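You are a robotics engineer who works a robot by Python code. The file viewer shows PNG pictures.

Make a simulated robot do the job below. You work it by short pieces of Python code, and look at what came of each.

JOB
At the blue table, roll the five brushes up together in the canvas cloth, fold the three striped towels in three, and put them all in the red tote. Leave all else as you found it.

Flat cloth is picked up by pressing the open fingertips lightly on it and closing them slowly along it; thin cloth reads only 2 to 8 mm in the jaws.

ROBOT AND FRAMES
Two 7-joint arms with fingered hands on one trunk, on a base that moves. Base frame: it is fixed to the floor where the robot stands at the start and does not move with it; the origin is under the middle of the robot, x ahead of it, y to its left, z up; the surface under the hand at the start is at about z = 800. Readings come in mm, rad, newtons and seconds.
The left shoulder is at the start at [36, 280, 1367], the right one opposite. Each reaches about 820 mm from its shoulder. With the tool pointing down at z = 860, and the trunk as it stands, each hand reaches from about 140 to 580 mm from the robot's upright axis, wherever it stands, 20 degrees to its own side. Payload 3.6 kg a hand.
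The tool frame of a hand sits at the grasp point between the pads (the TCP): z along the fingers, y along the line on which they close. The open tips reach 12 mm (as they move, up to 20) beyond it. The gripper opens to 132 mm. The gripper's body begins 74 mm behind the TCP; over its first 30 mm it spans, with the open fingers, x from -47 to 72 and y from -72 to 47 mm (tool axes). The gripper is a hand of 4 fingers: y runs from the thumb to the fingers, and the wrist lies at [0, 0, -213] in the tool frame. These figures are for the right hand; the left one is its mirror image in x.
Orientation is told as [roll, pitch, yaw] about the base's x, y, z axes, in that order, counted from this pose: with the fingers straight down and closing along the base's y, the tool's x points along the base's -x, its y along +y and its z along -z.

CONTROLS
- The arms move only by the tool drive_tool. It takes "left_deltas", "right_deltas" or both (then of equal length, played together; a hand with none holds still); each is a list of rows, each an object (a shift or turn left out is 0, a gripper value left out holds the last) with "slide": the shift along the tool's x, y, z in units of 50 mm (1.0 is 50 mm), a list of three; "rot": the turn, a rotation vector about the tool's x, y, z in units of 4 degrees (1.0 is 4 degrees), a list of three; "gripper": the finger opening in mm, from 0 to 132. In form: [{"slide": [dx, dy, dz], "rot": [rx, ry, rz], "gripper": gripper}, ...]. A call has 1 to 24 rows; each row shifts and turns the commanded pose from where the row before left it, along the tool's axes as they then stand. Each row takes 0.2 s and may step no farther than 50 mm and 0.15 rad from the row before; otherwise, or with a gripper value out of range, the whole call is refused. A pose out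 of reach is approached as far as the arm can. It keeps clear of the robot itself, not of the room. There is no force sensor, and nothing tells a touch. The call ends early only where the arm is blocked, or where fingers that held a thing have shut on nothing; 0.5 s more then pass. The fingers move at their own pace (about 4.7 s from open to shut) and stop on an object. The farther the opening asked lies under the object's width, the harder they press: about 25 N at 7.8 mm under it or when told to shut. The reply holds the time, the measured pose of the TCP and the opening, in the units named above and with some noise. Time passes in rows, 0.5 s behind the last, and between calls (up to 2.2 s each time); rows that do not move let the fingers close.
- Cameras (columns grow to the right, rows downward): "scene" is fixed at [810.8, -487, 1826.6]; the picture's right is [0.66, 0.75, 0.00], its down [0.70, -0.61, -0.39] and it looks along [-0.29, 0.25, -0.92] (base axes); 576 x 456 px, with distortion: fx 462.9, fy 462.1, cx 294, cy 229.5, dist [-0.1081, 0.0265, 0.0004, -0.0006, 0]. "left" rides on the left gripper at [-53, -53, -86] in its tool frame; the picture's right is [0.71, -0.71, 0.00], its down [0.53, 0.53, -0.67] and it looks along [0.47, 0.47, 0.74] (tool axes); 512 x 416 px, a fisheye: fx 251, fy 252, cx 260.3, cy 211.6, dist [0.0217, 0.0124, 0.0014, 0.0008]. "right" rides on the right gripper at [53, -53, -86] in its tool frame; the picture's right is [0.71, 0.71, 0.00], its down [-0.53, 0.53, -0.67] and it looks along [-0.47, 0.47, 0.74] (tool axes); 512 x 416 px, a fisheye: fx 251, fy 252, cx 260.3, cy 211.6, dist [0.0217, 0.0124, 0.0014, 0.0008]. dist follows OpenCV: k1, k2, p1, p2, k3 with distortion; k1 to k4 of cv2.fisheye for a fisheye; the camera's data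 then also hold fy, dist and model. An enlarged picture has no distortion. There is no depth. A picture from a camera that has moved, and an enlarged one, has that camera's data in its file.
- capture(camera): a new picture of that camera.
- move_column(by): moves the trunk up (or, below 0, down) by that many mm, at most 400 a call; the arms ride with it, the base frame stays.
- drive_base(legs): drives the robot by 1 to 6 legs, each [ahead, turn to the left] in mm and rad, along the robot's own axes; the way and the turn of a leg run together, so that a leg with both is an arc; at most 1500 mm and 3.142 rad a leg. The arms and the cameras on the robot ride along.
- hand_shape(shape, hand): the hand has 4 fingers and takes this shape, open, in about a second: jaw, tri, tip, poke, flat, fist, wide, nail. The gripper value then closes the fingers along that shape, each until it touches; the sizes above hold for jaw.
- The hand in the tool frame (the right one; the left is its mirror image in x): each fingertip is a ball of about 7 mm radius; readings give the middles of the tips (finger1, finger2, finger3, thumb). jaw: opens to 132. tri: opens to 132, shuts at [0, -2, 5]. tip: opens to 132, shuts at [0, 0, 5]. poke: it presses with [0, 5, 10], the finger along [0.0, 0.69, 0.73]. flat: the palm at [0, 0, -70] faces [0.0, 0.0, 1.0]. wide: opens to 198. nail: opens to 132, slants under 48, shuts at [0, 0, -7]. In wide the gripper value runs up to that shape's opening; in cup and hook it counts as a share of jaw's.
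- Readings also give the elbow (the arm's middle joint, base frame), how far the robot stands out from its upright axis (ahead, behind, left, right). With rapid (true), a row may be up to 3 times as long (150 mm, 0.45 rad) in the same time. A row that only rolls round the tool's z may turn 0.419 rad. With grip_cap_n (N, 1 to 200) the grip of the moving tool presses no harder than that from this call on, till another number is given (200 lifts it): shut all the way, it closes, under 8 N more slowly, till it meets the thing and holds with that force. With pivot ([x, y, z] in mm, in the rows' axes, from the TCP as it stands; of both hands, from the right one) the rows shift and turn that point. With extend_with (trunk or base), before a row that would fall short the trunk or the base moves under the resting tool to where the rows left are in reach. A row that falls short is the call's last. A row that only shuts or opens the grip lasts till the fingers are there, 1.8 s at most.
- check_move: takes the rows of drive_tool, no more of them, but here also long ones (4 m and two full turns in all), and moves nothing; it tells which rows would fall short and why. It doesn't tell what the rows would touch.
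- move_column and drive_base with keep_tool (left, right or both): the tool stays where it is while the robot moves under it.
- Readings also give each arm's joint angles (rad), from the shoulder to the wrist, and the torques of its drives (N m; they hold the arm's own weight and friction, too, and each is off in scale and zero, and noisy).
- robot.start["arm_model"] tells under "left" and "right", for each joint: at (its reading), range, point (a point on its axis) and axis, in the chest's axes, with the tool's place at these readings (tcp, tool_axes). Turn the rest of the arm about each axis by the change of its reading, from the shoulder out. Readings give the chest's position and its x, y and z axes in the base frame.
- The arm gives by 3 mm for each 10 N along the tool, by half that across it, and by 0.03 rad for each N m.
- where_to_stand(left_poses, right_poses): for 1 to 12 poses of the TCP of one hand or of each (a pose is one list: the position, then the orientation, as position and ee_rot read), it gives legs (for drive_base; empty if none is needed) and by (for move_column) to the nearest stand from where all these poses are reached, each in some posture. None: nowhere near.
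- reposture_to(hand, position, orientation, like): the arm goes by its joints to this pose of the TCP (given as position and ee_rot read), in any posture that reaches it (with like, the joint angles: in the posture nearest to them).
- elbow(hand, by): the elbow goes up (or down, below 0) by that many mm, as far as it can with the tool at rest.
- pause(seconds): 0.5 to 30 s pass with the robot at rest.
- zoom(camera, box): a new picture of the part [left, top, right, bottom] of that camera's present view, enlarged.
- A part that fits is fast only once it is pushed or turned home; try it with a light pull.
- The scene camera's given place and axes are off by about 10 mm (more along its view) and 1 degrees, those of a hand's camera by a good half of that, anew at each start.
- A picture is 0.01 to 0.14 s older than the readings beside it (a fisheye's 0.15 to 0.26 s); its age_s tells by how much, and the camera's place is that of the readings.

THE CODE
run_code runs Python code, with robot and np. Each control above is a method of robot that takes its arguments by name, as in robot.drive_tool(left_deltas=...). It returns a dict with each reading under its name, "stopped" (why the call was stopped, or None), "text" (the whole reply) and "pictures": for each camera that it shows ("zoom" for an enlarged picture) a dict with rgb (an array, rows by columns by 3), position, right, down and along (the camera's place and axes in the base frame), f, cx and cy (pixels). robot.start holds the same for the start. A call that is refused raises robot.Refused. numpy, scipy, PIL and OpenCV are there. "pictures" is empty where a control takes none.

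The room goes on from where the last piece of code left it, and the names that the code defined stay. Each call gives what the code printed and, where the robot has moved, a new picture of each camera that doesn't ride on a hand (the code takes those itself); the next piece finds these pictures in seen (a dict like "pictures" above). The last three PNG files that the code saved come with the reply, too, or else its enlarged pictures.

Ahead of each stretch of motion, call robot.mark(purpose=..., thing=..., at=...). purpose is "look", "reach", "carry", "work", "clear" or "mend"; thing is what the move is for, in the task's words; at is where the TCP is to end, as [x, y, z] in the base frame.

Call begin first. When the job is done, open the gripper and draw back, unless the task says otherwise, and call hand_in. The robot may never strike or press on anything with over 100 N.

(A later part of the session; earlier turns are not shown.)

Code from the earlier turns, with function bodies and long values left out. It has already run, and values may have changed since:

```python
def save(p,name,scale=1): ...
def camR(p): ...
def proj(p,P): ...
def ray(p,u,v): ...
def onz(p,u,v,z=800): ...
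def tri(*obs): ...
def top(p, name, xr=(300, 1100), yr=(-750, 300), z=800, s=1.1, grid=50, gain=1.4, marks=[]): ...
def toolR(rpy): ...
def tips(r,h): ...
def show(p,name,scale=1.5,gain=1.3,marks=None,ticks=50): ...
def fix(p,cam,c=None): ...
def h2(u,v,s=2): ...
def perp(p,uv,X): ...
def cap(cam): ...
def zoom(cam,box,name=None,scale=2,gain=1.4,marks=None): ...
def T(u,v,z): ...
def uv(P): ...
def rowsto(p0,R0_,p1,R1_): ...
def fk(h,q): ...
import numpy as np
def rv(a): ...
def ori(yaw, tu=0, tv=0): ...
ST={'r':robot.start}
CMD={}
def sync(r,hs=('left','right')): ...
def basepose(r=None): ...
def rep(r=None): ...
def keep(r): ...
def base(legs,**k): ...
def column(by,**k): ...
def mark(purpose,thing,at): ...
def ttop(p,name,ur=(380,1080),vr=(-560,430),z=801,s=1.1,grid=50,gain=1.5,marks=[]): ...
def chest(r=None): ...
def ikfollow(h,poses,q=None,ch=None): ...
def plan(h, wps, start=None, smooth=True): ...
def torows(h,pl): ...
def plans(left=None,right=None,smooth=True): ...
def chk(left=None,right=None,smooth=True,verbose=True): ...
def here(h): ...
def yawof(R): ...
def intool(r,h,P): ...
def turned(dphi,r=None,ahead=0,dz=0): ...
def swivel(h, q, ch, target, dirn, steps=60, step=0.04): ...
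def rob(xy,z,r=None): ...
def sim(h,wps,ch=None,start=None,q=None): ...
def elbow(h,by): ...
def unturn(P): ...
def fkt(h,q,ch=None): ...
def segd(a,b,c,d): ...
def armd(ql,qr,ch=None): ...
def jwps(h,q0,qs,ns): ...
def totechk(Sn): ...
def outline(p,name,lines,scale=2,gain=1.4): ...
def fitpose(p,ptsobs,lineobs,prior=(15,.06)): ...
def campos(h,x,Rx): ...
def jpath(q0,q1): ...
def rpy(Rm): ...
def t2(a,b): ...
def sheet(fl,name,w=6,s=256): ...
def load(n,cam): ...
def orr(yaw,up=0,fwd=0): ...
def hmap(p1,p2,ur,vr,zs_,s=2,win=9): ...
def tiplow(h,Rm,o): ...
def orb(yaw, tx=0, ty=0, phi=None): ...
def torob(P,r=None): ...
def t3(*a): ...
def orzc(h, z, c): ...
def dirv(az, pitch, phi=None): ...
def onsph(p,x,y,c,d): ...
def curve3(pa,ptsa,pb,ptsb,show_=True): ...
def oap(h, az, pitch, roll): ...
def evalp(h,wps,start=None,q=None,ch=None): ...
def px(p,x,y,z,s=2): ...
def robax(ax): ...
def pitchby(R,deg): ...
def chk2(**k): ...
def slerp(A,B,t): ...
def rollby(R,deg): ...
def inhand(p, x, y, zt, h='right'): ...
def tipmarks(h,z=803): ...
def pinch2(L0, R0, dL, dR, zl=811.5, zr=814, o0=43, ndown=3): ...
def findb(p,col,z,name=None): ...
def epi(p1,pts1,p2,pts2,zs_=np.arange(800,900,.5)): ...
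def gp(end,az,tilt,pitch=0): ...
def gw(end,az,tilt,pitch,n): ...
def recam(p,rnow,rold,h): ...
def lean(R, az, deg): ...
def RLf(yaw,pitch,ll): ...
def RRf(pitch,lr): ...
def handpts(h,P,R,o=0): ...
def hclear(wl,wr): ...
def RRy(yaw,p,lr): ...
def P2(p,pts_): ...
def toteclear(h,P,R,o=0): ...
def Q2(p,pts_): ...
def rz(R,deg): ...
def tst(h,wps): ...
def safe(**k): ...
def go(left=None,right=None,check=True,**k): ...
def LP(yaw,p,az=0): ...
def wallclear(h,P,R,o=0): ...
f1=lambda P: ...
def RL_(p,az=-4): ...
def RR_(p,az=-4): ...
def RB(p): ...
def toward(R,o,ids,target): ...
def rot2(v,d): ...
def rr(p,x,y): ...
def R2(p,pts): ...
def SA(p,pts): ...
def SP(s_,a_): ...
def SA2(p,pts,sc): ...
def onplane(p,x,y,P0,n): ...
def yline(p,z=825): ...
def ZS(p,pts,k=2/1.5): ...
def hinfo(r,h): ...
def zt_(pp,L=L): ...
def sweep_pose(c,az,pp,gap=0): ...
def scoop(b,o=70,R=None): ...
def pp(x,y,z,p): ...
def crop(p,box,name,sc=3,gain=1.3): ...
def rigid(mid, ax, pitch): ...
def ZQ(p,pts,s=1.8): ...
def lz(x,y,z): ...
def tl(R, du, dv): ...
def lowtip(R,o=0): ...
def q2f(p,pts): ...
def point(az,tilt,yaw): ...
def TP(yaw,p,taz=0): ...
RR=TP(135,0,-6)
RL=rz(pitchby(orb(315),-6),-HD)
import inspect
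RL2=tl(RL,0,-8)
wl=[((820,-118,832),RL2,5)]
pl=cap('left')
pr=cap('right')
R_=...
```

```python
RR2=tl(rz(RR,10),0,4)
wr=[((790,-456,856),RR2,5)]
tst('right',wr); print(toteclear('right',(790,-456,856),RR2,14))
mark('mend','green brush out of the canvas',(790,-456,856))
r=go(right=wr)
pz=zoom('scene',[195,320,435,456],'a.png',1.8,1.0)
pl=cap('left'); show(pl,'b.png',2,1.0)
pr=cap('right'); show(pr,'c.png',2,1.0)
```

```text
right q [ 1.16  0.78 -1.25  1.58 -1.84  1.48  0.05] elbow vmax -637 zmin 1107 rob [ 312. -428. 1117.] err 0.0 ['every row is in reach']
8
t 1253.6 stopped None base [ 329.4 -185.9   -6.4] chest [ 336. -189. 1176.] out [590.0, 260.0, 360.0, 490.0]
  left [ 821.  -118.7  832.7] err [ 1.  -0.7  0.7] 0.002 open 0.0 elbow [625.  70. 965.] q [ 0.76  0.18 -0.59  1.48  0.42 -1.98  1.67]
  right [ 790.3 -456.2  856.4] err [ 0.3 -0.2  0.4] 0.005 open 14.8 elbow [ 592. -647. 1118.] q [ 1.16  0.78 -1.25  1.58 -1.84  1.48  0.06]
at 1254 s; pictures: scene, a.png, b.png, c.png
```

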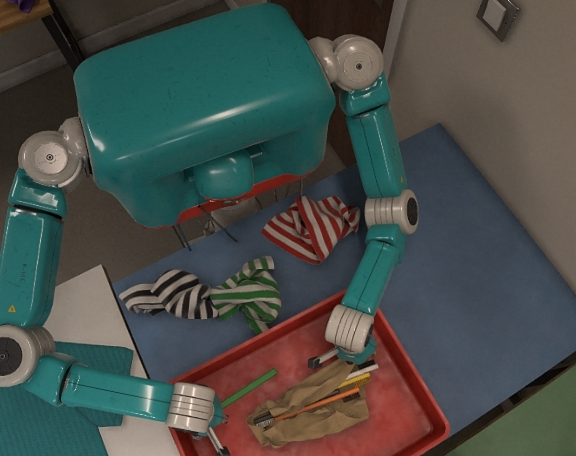

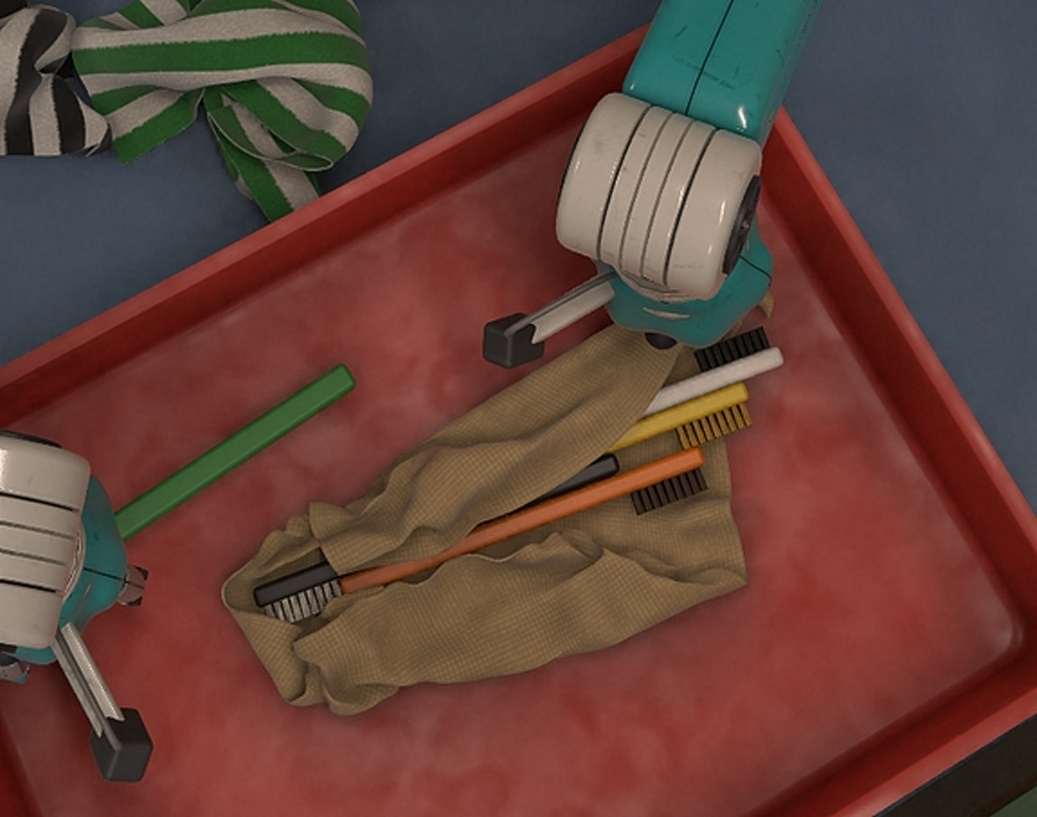

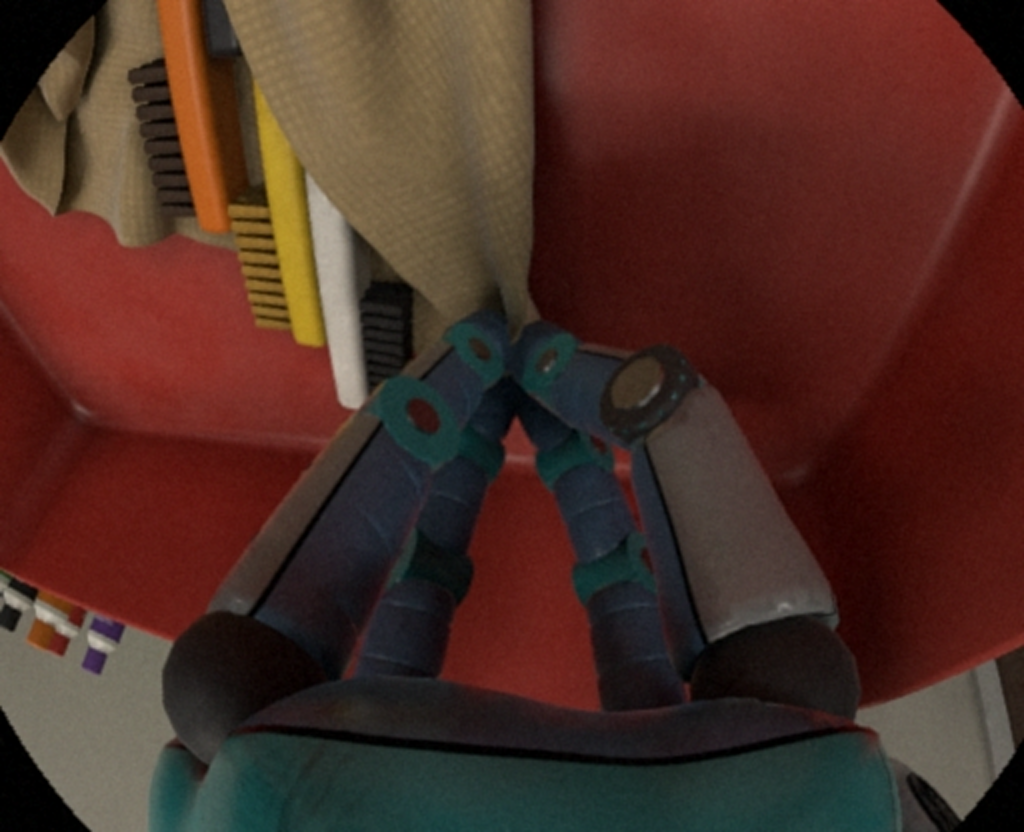

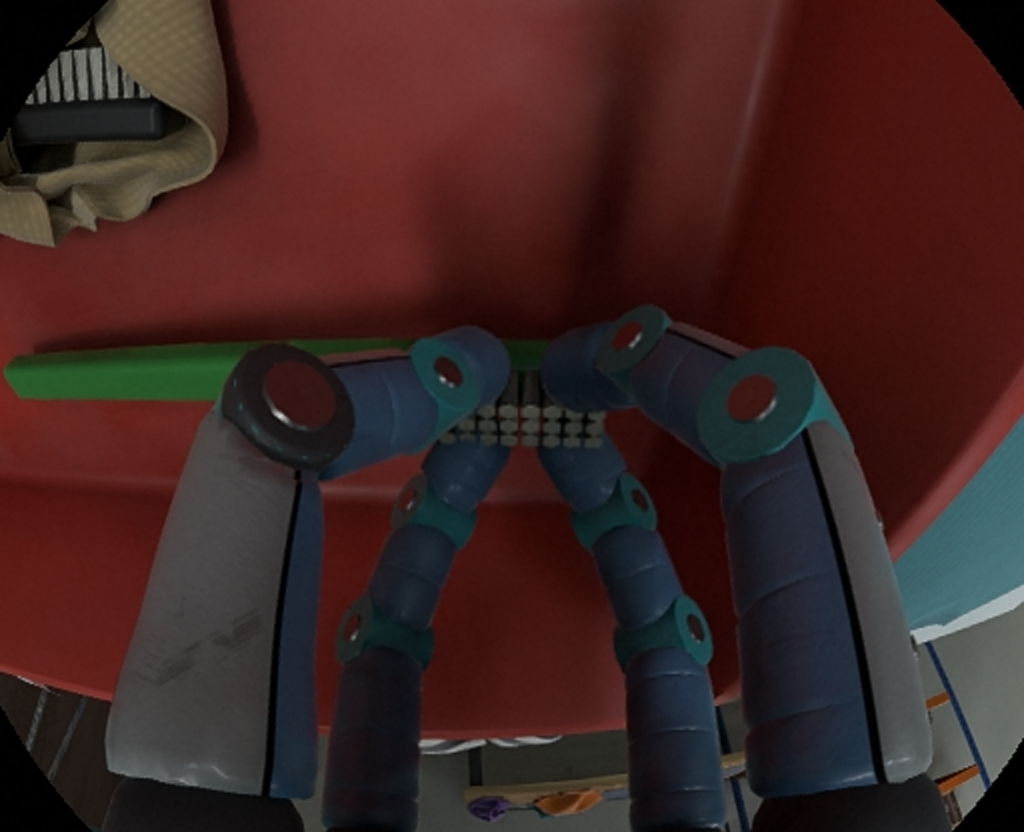

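```python
k_=2/1.8
P_=t3((pz,346*k_,374*k_),(pr,8,372))
print(np.round(uv(np.array(ST['r']['right_position'])),1))
print('white end',ZQ(pz,[(780,356,816)]),'yellow',ZQ(pz,[(746,392,816)]),'orange',ZQ(pz,[(701,457,816),(342,585,816)]),'black',ZQ(pz,[(618,463,816),(256,598,816)]))
print('canvas',ZQ(pz,[(722,440,806),(730,500,806),(746,580,808),(345,715,806),(285,705,808),(222,595,820),(300,515,815),(420,450,815),(520,375,815),(330,575,820),(470,530,822),(600,450,822)]))
print('far edge',ZQ(pz,[(690,585,812),(610,555,818),(560,537,820),(470,557,820),(400,585,820),(340,605,820),(300,645,822)]))
t3((pz,780*k_,356*k_),(pl,352,404))
t3((pz,746*k_,392*k_),(pl,310,343))
t3((pz,701*k_,457*k_),(pl,215,228))
pz2=zoom('scene',[235,380,315,456],'a.png',1.8,1.3)
```

```text
uv [ 779. -292.  821.] rob [458. -55. 821.] [2.5, 2.5]
[ 790.3 -456.2  856.4]
white end [(875, -94)] yellow [(881, -119)] orange [(897, -156), (862, -341)] black [(879, -193), (847, -380)]
canvas [(895, -140), (921, -152), (956, -165), (914, -367), (896, -390), (838, -394), (824, -344), (826, -277), (819, -215), (856, -344), (871, -274), (870, -199)]
far edge [(945, -191), (914, -219), (895, -237), (882, -280), (876, -316), (870, -346), (876, -371)]
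uv [874. -93. 815.] rob [530. 153. 815.] [1.3, 1.3]
uv [ 880. -117.  815.] rob [539. 129. 815.] [1.8, 1.8]
uv [ 896. -154.  813.] rob [560.  95. 813.] [1.7, 1.7]
at 1254 s; pictures: a.png
```

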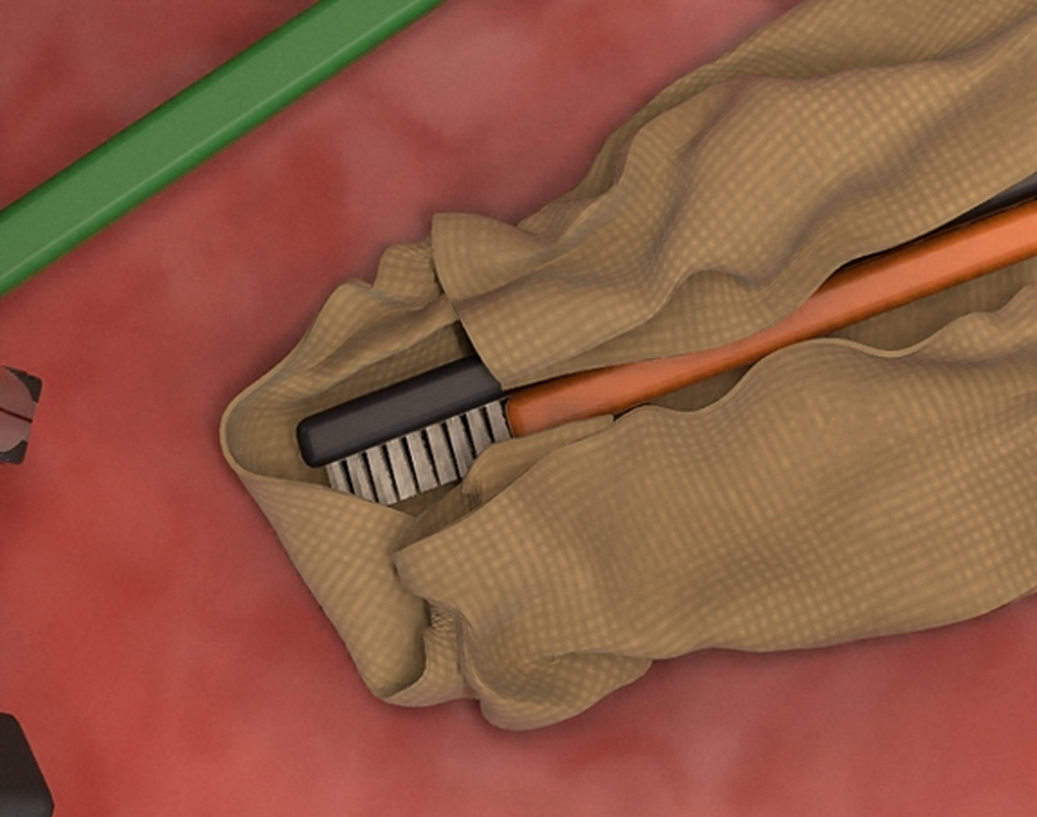

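```python
RR3=tl(RR2,0,-6)
print(toteclear('right',(790,-445,828.5),RR3,14),toteclear('right',(790,-445,828.5),RR3,28))
wr=[((790,-443,828.5),RR3,4)]
tst('right',wr)
mark('mend','green brush',(790,-443,828.5))
r=go(right=wr)
pr=cap('right'); show(pr,'c.png',2,1.0)
pz=zoom('scene',[195,320,435,456],'a.png',1.8,1.0)
```

```text
16 14
right q [ 1.1   0.77 -1.23  1.54 -1.82  1.38  0.  ] elbow vmax -646 zmin 1097 rob [ 305. -429. 1097.] err 0.0 ['every row is in reach']
t 1254.9 stopped None base [ 329.4 -185.9   -6.4] chest [ 335. -189. 1176.] out [590.0, 260.0, 360.0, 490.0]
  left [ 820.9 -118.6  832.8] err [ 0.9 -0.6  0.8] 0.002 open 0.0 elbow [625.  70. 965.] q [ 0.76  0.18 -0.59  1.48  0.42 -1.98  1.67]
  right [ 791.  -443.5  829.5] err [ 1.  -0.5  1. ] 0.004 open 14.6 elbow [ 585. -648. 1099.] q [ 1.1   0.77 -1.22  1.54 -1.82  1.38  0.  ]
at 1255 s; pictures: scene, c.png, a.png
```

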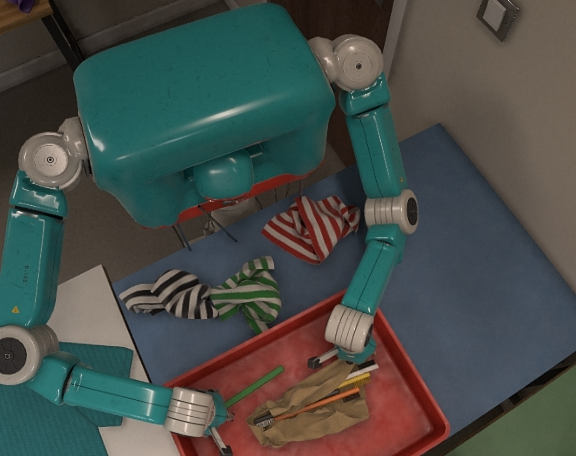

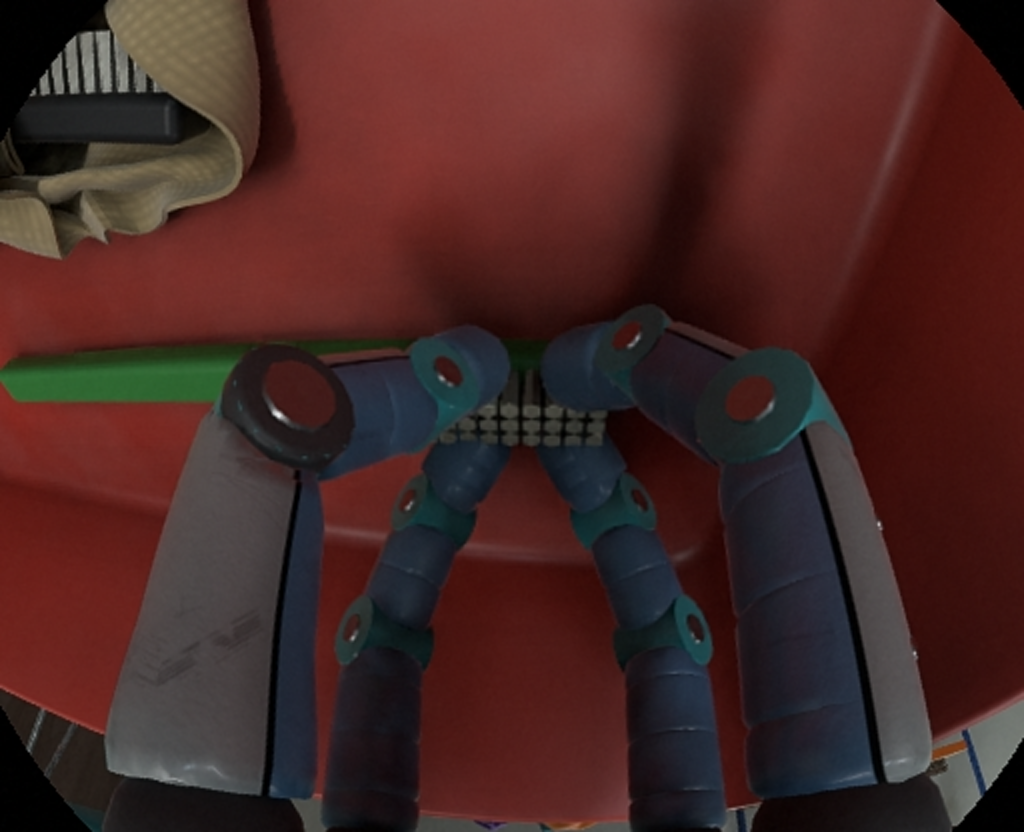

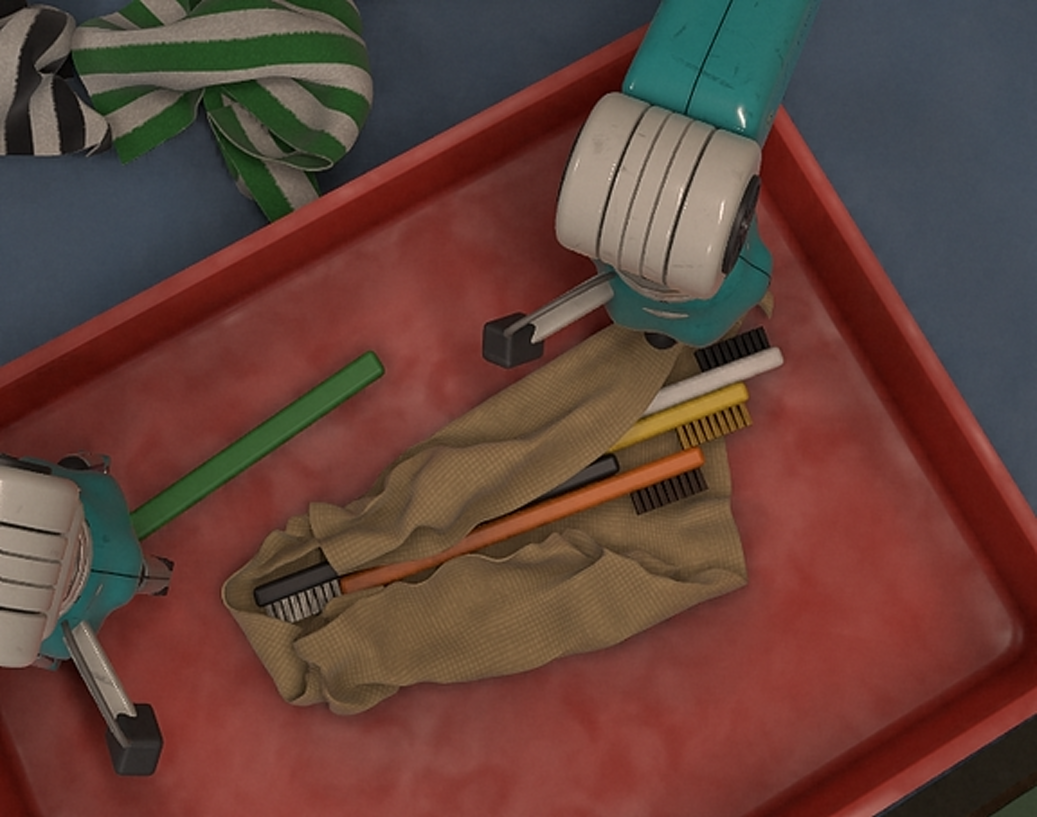

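```python
mark('clear','green brush',(795,-440,860))
r=go(right=[(None,None,1,36)],grip_cap_n=12)
RRh=TP(135,-10,-6)
wr=[((797,-438,858),None,2,40),((880,-365,872),RRh,5,42)]
tst('right',wr)
mark('reach','canvas cloth',(880,-365,872))
r=go(right=wr)
pr=cap('right'); show(pr,'c.png',2,1.1,marks=tipmarks('right',815))
pz=zoom('scene',[195,320,435,456],'a.png',1.8,1.0)
```

```text
t 1256.4 stopped None base [ 329.4 -185.9   -6.4] chest [ 336. -189. 1176.] out [590.0, 260.0, 360.0, 490.0]
  left [ 821.1 -118.6  832.6] err [ 1.1 -0.6  0.6] 0.002 open 0.0 elbow [625.  70. 965.] q [ 0.76  0.18 -0.59  1.48  0.42 -1.98  1.67]
  right [ 790.5 -443.7  828.3] err [ 0.5 -0.7 -0.2] 0.002 open 36.4 elbow [ 584. -648. 1098.] q [ 1.1   0.77 -1.23  1.54 -1.82  1.38  0.  ]
right q [ 1.27  0.49 -1.23  1.23 -1.94  1.38  0.2 ] elbow vmax -558 zmin 1106 rob [ 344. -336. 1116.] err 0.0 ['every row is in reach']
t 1258.5 stopped None base [ 329.3 -185.9   -6.4] chest [ 336. -189. 1176.] out [650.0, 260.0, 360.0, 400.0]
  left [ 821.  -118.7  832.7] err [ 1.  -0.7  0.7] 0.002 open 0.0 elbow [625.  70. 965.] q [ 0.76  0.18 -0.59  1.48  0.42 -1.98  1.67]
  right [ 881.2 -365.   871.8] err [ 1.2  0.  -0.2] 0.006 open 42.1 elbow [ 635. -558. 1117.] q [ 1.28  0.49 -1.22  1.23 -1.93  1.38  0.19]
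at 1258 s; pictures: scene, c.png, a.png
```

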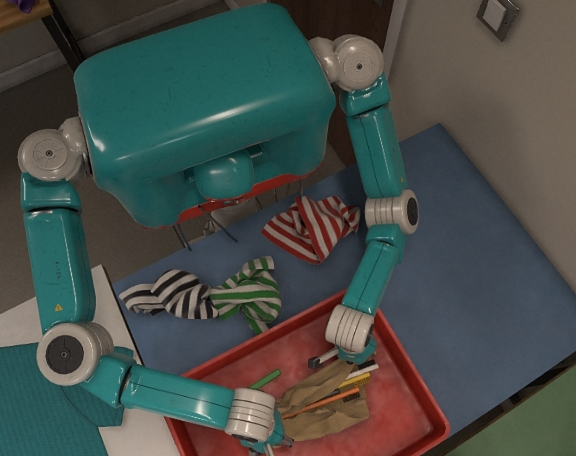

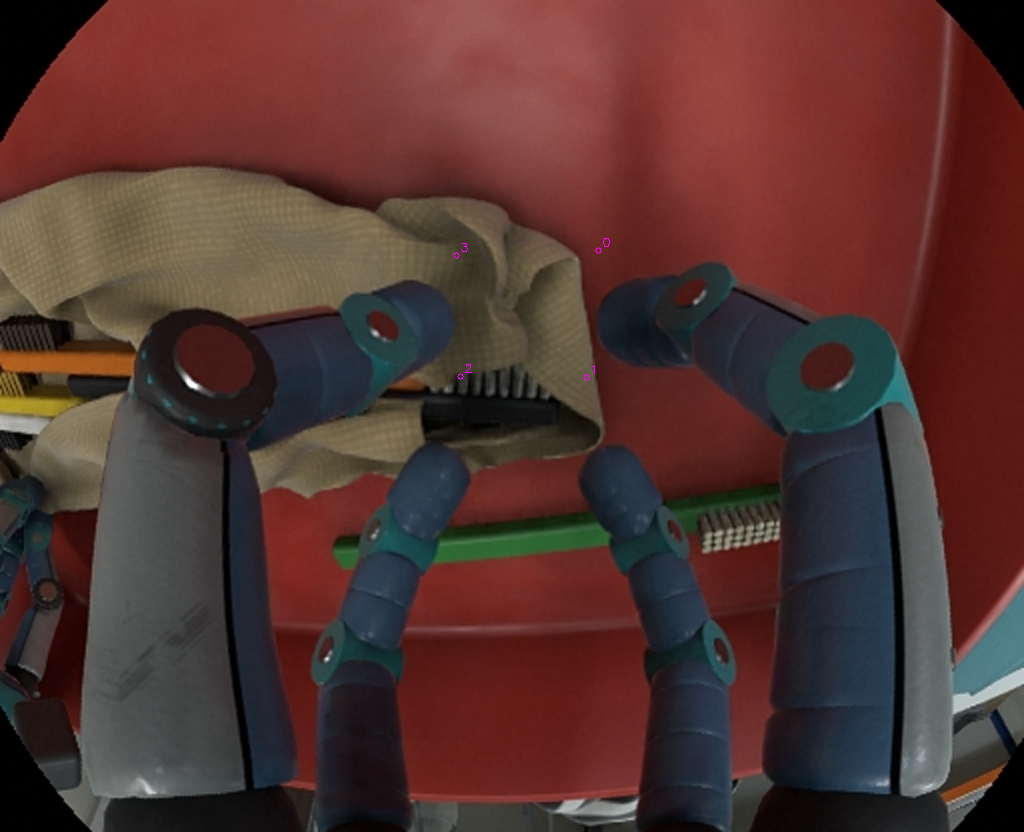

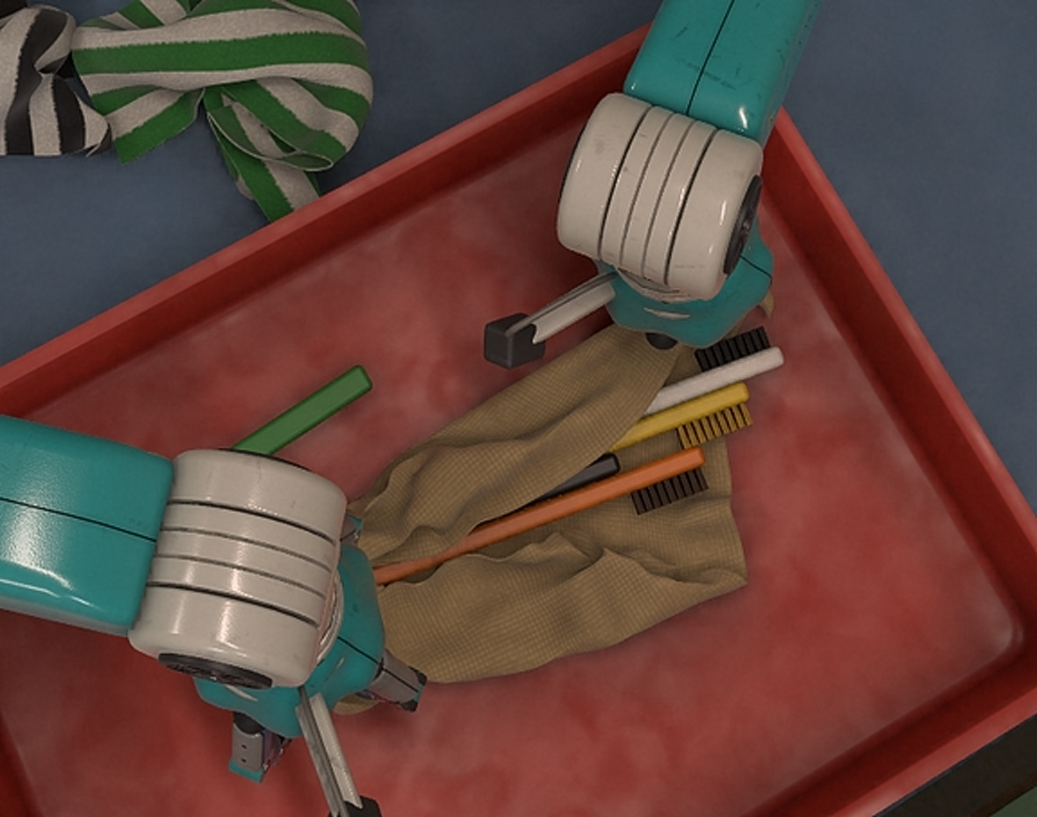

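```python
print(Q2(pr,[(525,350,822),(500,300,822),(500,215,815),(450,385,818),(380,205,810),(575,258,808),(600,440,815),(555,410,818),(425,410,818)]))
wr=[((892,-350,840),RRh,3,18),((892,-350,823),RRh,3,18)]
tst('right',wr)
mark('work','canvas cloth',(892,-350,823))
r=go(right=wr)
pr=cap('right'); show(pr,'c.png',2,1.1)
```

```text
[(875, -365), (890, -359), (912, -361), (864, -341), (919, -328), (897, -381), (837, -386), (852, -372), (856, -331)]
right q [ 1.24  0.37 -1.26  1.03 -1.97  1.28  0.13] elbow vmax -525 zmin 1092 rob [ 342. -302. 1092.] err 0.0 ['every row is in reach']
t 1260.1 stopped None base [ 329.4 -185.9   -6.4] chest [ 335. -189. 1176.] out [660.0, 260.0, 360.0, 370.0]
  left [ 820.9 -118.5  832.8] err [ 0.9 -0.5  0.8] 0.002 open 0.0 elbow [625.  70. 965.] q [ 0.76  0.18 -0.59  1.48  0.42 -1.98  1.67]
  right [ 892.5 -349.8  824.3] err [0.5 0.2 1.3] 0.004 open 15.3 elbow [ 636. -525. 1095.] q [ 1.24  0.37 -1.26  1.04 -1.96  1.28  0.14]
at 1260 s; pictures: scene, c.png
```

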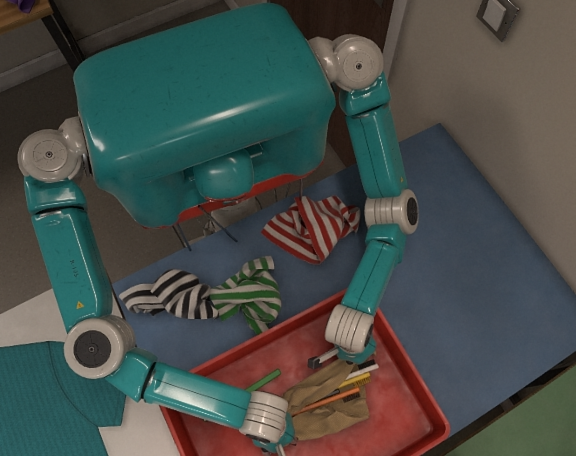

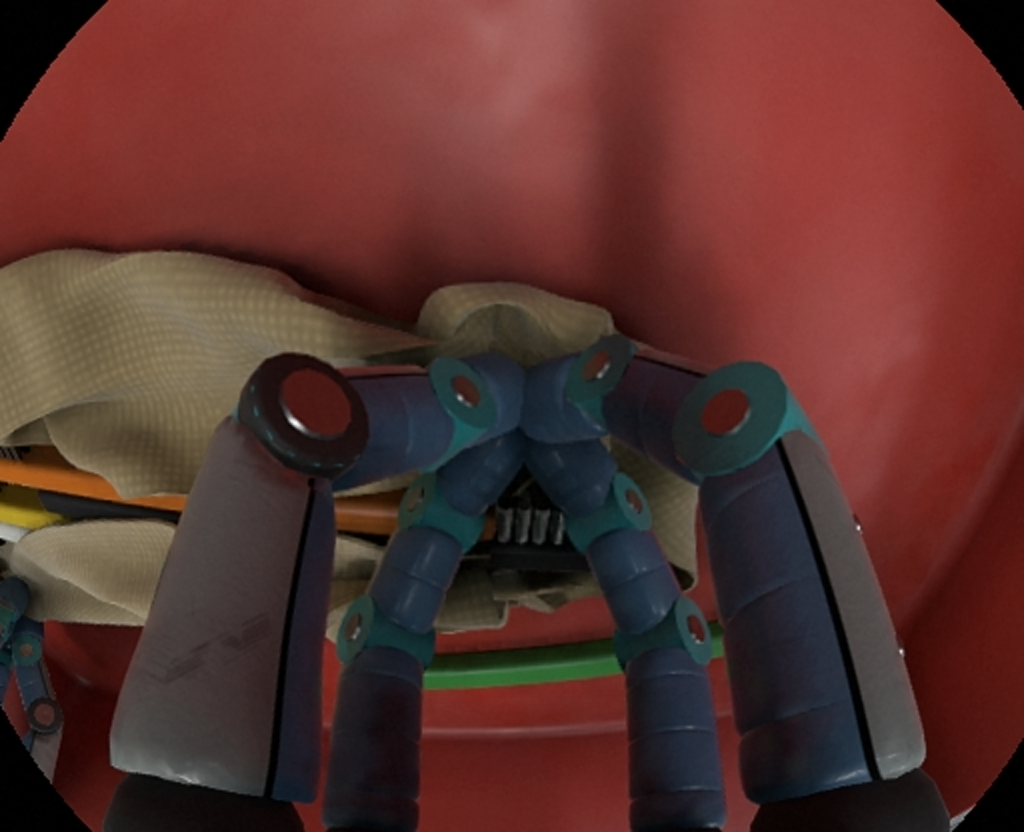

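```python
print(ST['r']['text'][:1500])
print(CMD['right'][2:] if len(CMD['right'])>2 else None)
pr=cap('right'); show(pr,'c.png',2,1.1)
print(robot.capture(camera='right')['text'][:1200])
```

```text
time: 1260.1
left_position: [776.3, -292.0, 832.8]
left_ee_rot: [0.173, 0.026, -1.009]
left_opening: 0.0
left_shape: jaw
left_fingertips: [[-8.2, -0.1, 10.0], [-1.4, 7.2, 9.7], [8.4, -0.1, 7.8], [0.8, -7.3, 7.2]]
left_joint angles: [0.761, 0.178, -0.593, 1.484, 0.424, -1.979, 1.669]
left_joint torques: [11.36, 0.63, 3.45, 3.55, -0.28, -0.26, 0.11]
left_elbow: [625.0, -66.0, 965.1]
right_position: [796.6, -533.3, 824.3]
right_ee_rot: [-0.122, 0.12, 2.028]
right_opening: 15.3
right_shape: jaw
right_fingertips: [[6.7, 0.7, 0.9], [0.0, 9.7, 2.3], [-8.8, 0.8, 1.6], [0.2, -8.9, 2.3]]
right_joint angles: [1.244, 0.37, -1.26, 1.038, -1.963, 1.285, 0.136]
right_joint torques: [13.65, 2.71, 4.49, 0.53, -0.27, 0.08, 0.13]
right_elbow: [508.0, -649.1, 1095.0]
right joints allow a turn about the tool's z of: [3.142, -3.142]
trunk travel left (down, up): [-454.0, 222.0]
robot x, y, heading: [281.8, -252.3, -0.328]
stands out: [660.0, 260.0, 360.0, 370.0]
chest position: [287.0, -256.7, 1176.4]
chest axes: [[0.9463, -0.3226, -0.0207], [0.3227, 0.9465, -0.0001], [0.0196, -0.0066, 0.9998]]
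None
taken
at 1260 s; pictures: c.png
```

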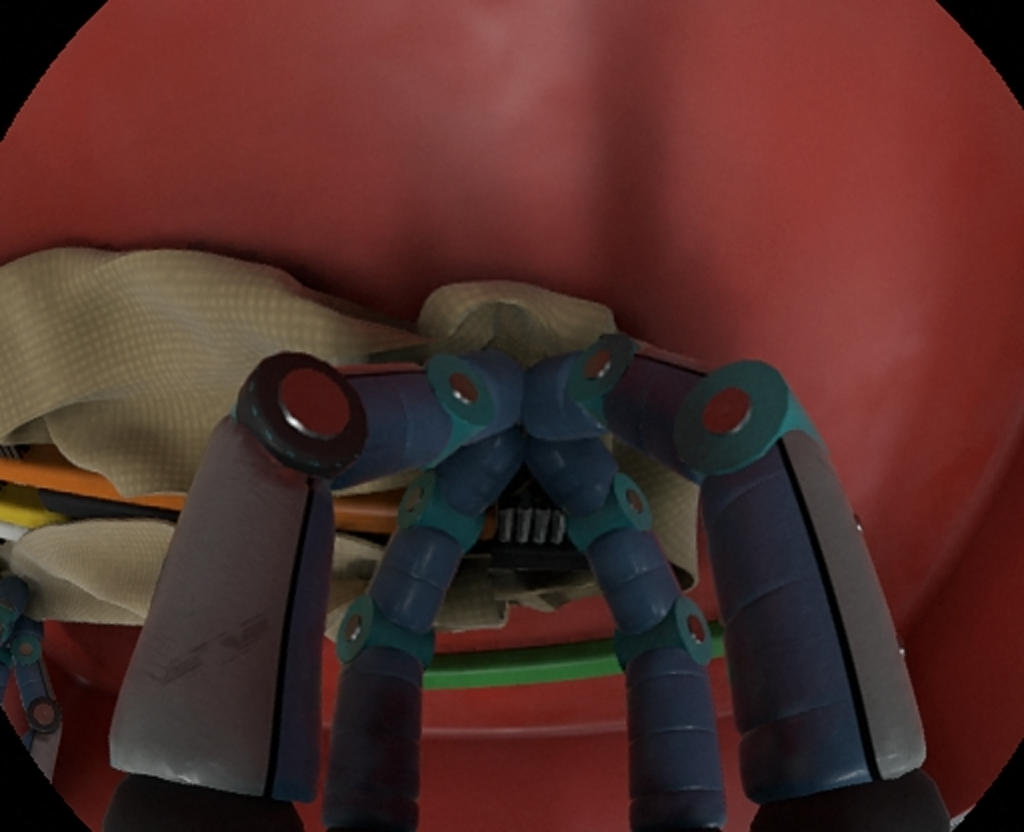

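```python
RRd=TP(135,-16,-6)
wr=[((930,-385,825.5),RRd,6)]
tst('right',wr)
mark('work','canvas cloth',(930,-385,825.5))
r=go(right=wr)
print(r['right_fingertips'])
pr=cap('right'); show(pr,'c.png',2,1.1)
pz=zoom('scene',[195,320,435,456],'a.png',1.8,1.0)
```

```text
right q [ 1.24  0.39 -1.26  0.95 -2.01  1.17  0.06] elbow vmax -526 zmin 1094 rob [ 342. -310. 1095.] err 0.0 ['every row is in reach']
t 1262.0 stopped None base [ 329.4 -185.9   -6.4] chest [ 336. -189. 1176.] out [690.0, 260.0, 360.0, 370.0]
  left [ 820.9 -118.6  832.8] err [ 0.9 -0.6  0.8] 0.002 open 0.0 elbow [625.  70. 965.] q [ 0.76  0.18 -0.59  1.48  0.42 -1.98  1.67]
  right [ 930.9 -385.1  826.2] err [ 0.9 -0.1  0.7] 0.004 open 14.2 elbow [ 635. -533. 1097.] q [ 1.24  0.39 -1.26  0.95 -2.    1.18  0.05]
[[14.7, 0.3, 4.4], [0.4, 12.1, 3.4], [-14.2, 0.9, 5.2], [0.6, -14.6, 5.0]]
at 1263 s; pictures: scene, c.png, a.png
```

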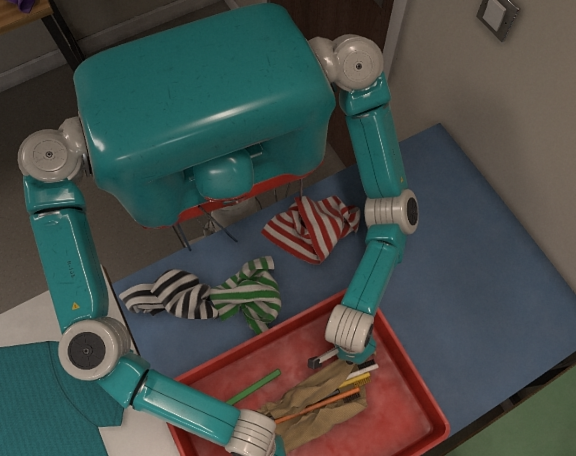

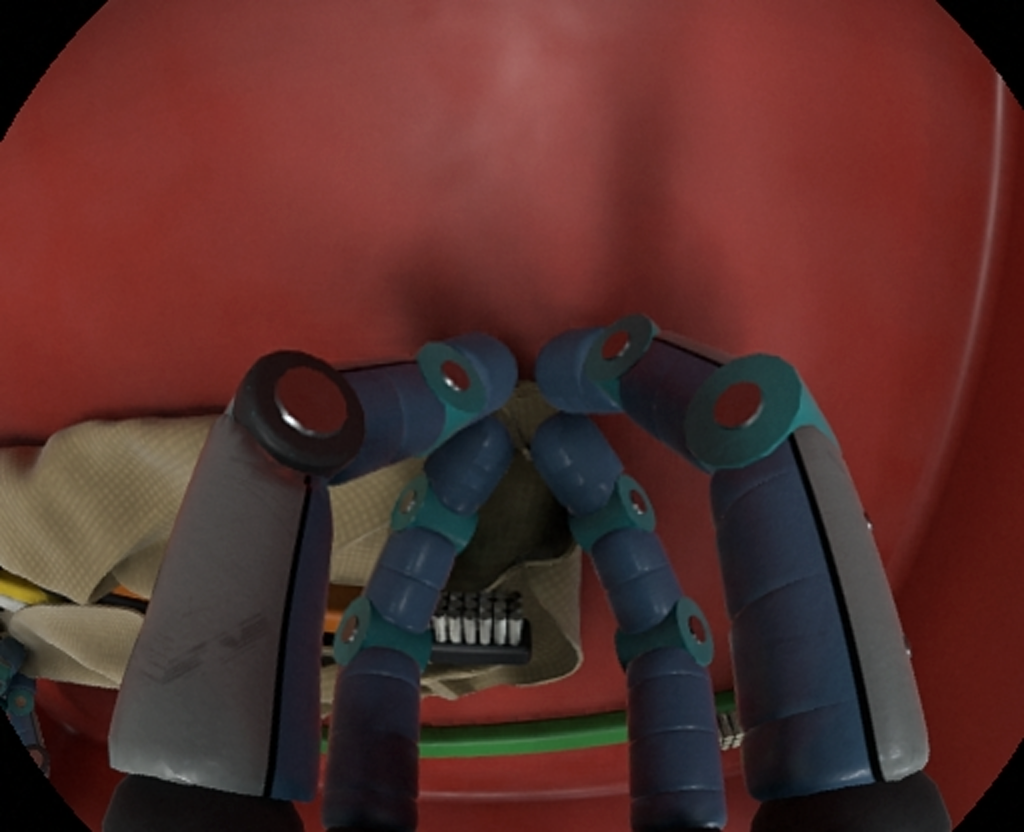

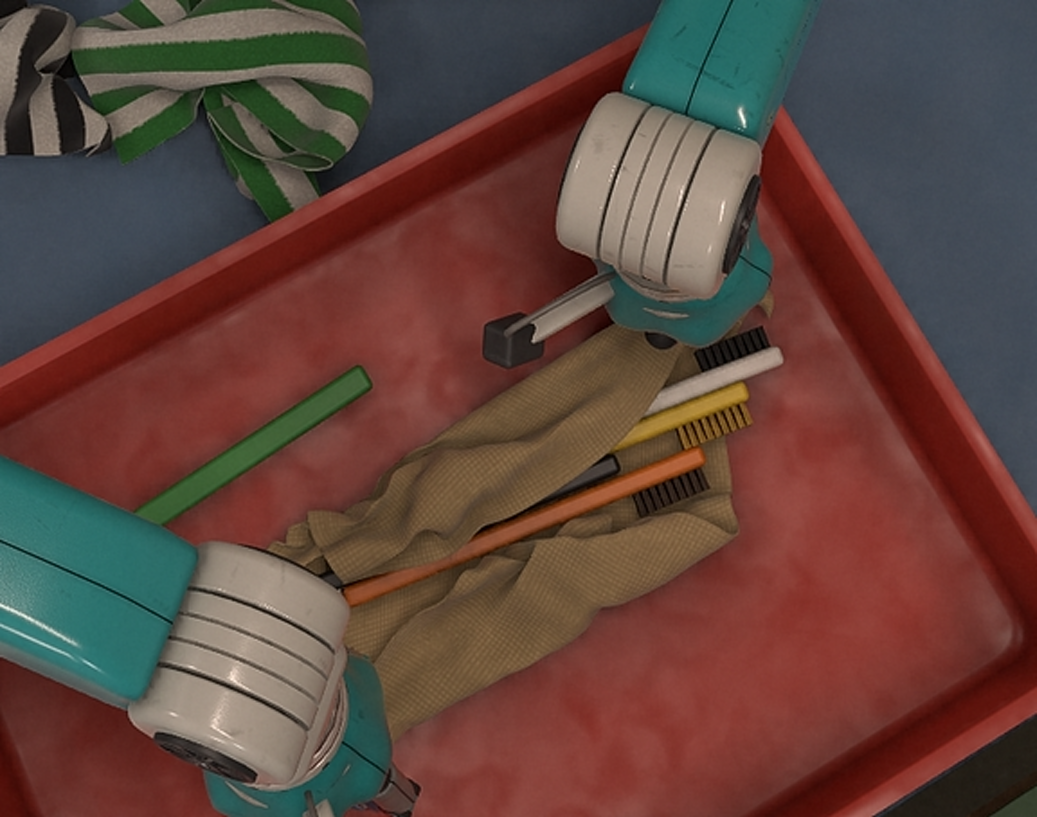

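```python
wr=[((931,-386,845),RRd,2,26),((850,-372,880),TP(135,-6,-6),5,42)]
tst('right',wr)
mark('reach','canvas cloth',(850,-372,880))
r=go(right=wr)
pr=cap('right'); show(pr,'c.png',2,1.1,marks=tipmarks('right',815))
pz=zoom('scene',[195,320,435,456],'a.png',1.8,1.0)
```

```text
right q [ 1.26  0.56 -1.22  1.35 -1.88  1.44  0.23] elbow vmax -535 zmin 1101 rob [ 341. -356. 1120.] err 0.0 ['every row is in reach']
t 1265.1 stopped None base [ 329.4 -185.9   -6.4] chest [ 336. -189. 1176.] out [630.0, 260.0, 360.0, 420.0]
  left [ 821.  -118.7  832.7] err [ 1.  -0.7  0.7] 0.002 open 0.0 elbow [625.  70. 965.] q [ 0.76  0.18 -0.59  1.48  0.42 -1.98  1.67]
  right [ 850.3 -372.6  880.4] err [ 0.3 -0.6  0.4] 0.007 open 42.1 elbow [ 628. -580. 1122.] q [ 1.27  0.56 -1.23  1.36 -1.87  1.44  0.24]
at 1265 s; pictures: scene, c.png, a.png
```

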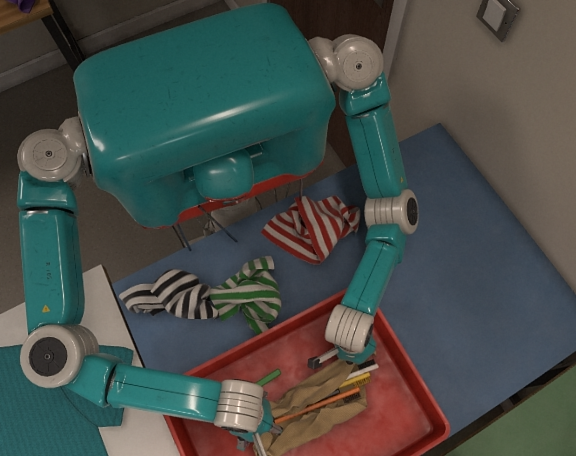

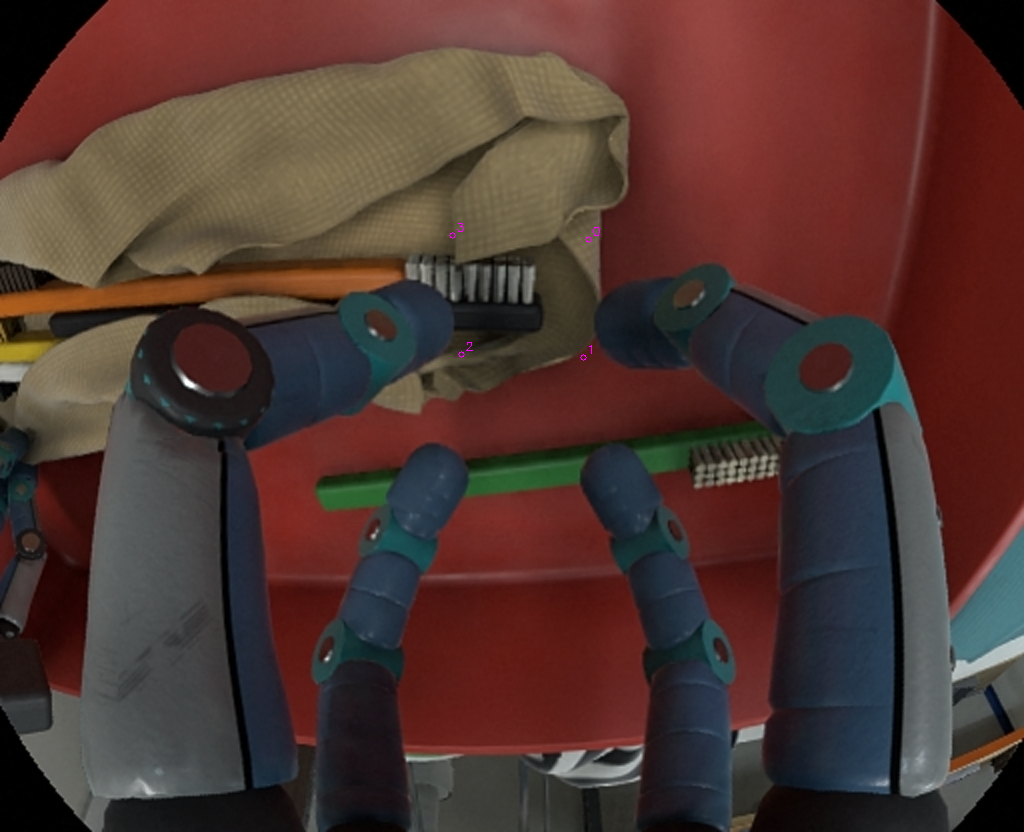

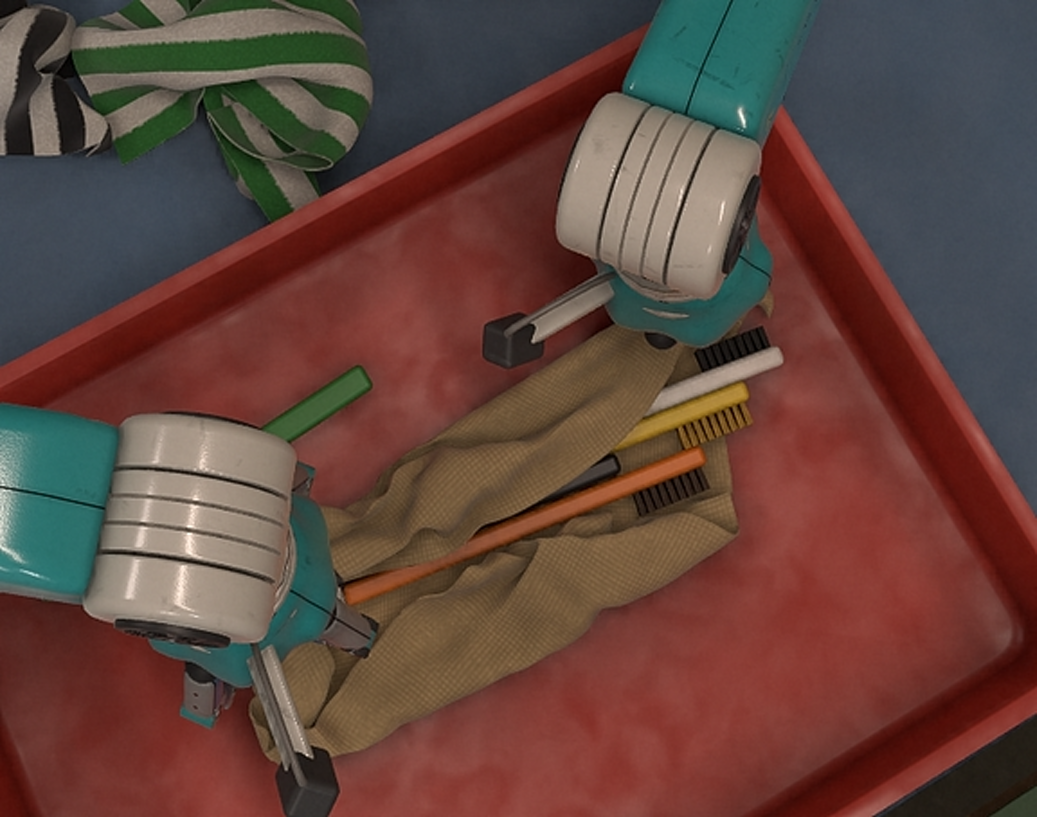

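```python
RLo=tl(pitchby(RL,-8),0,-2)
wl=[((835,-130,850),None,2),((880,-143,848),RLo,3)]
tst('left',wl)
print(hclear([((880,-143,848),RLo)],[((850,-372,880),TP(135,-6,-6))]))
mark('work','canvas cloth',(880,-143,848))
r=go(left=wl)
pl=cap('left'); show(pl,'b.png',2,1.1)
pr=cap('right'); show(pr,'c.png',2,1.1)
pz=zoom('scene',[195,320,435,456],'a.png',1.8,1.0)
```

```text
left q [ 0.84  0.17 -0.55  1.36  0.41 -1.76  1.62] elbow vmax 64 zmin 972 rob [282. 280. 983.] err 0.0 ['every row is in reach']
[87]
t 1266.7 stopped None base [ 329.4 -185.9   -6.4] chest [ 336. -189. 1176.] out [630.0, 260.0, 350.0, 420.0]
  left [ 880.9 -144.2  848.4] err [ 0.9 -1.2  0.4] 0.004 open 0.0 elbow [640.  60. 982.] q [ 0.84  0.16 -0.55  1.36  0.39 -1.77  1.62]
  right [ 850.7 -372.1  880.1] err [ 0.7 -0.1  0.1] 0.005 open 42.1 elbow [ 629. -579. 1122.] q [ 1.27  0.56 -1.22  1.36 -1.87  1.44  0.24]
at 1267 s; pictures: scene, b.png, c.png, a.png
```

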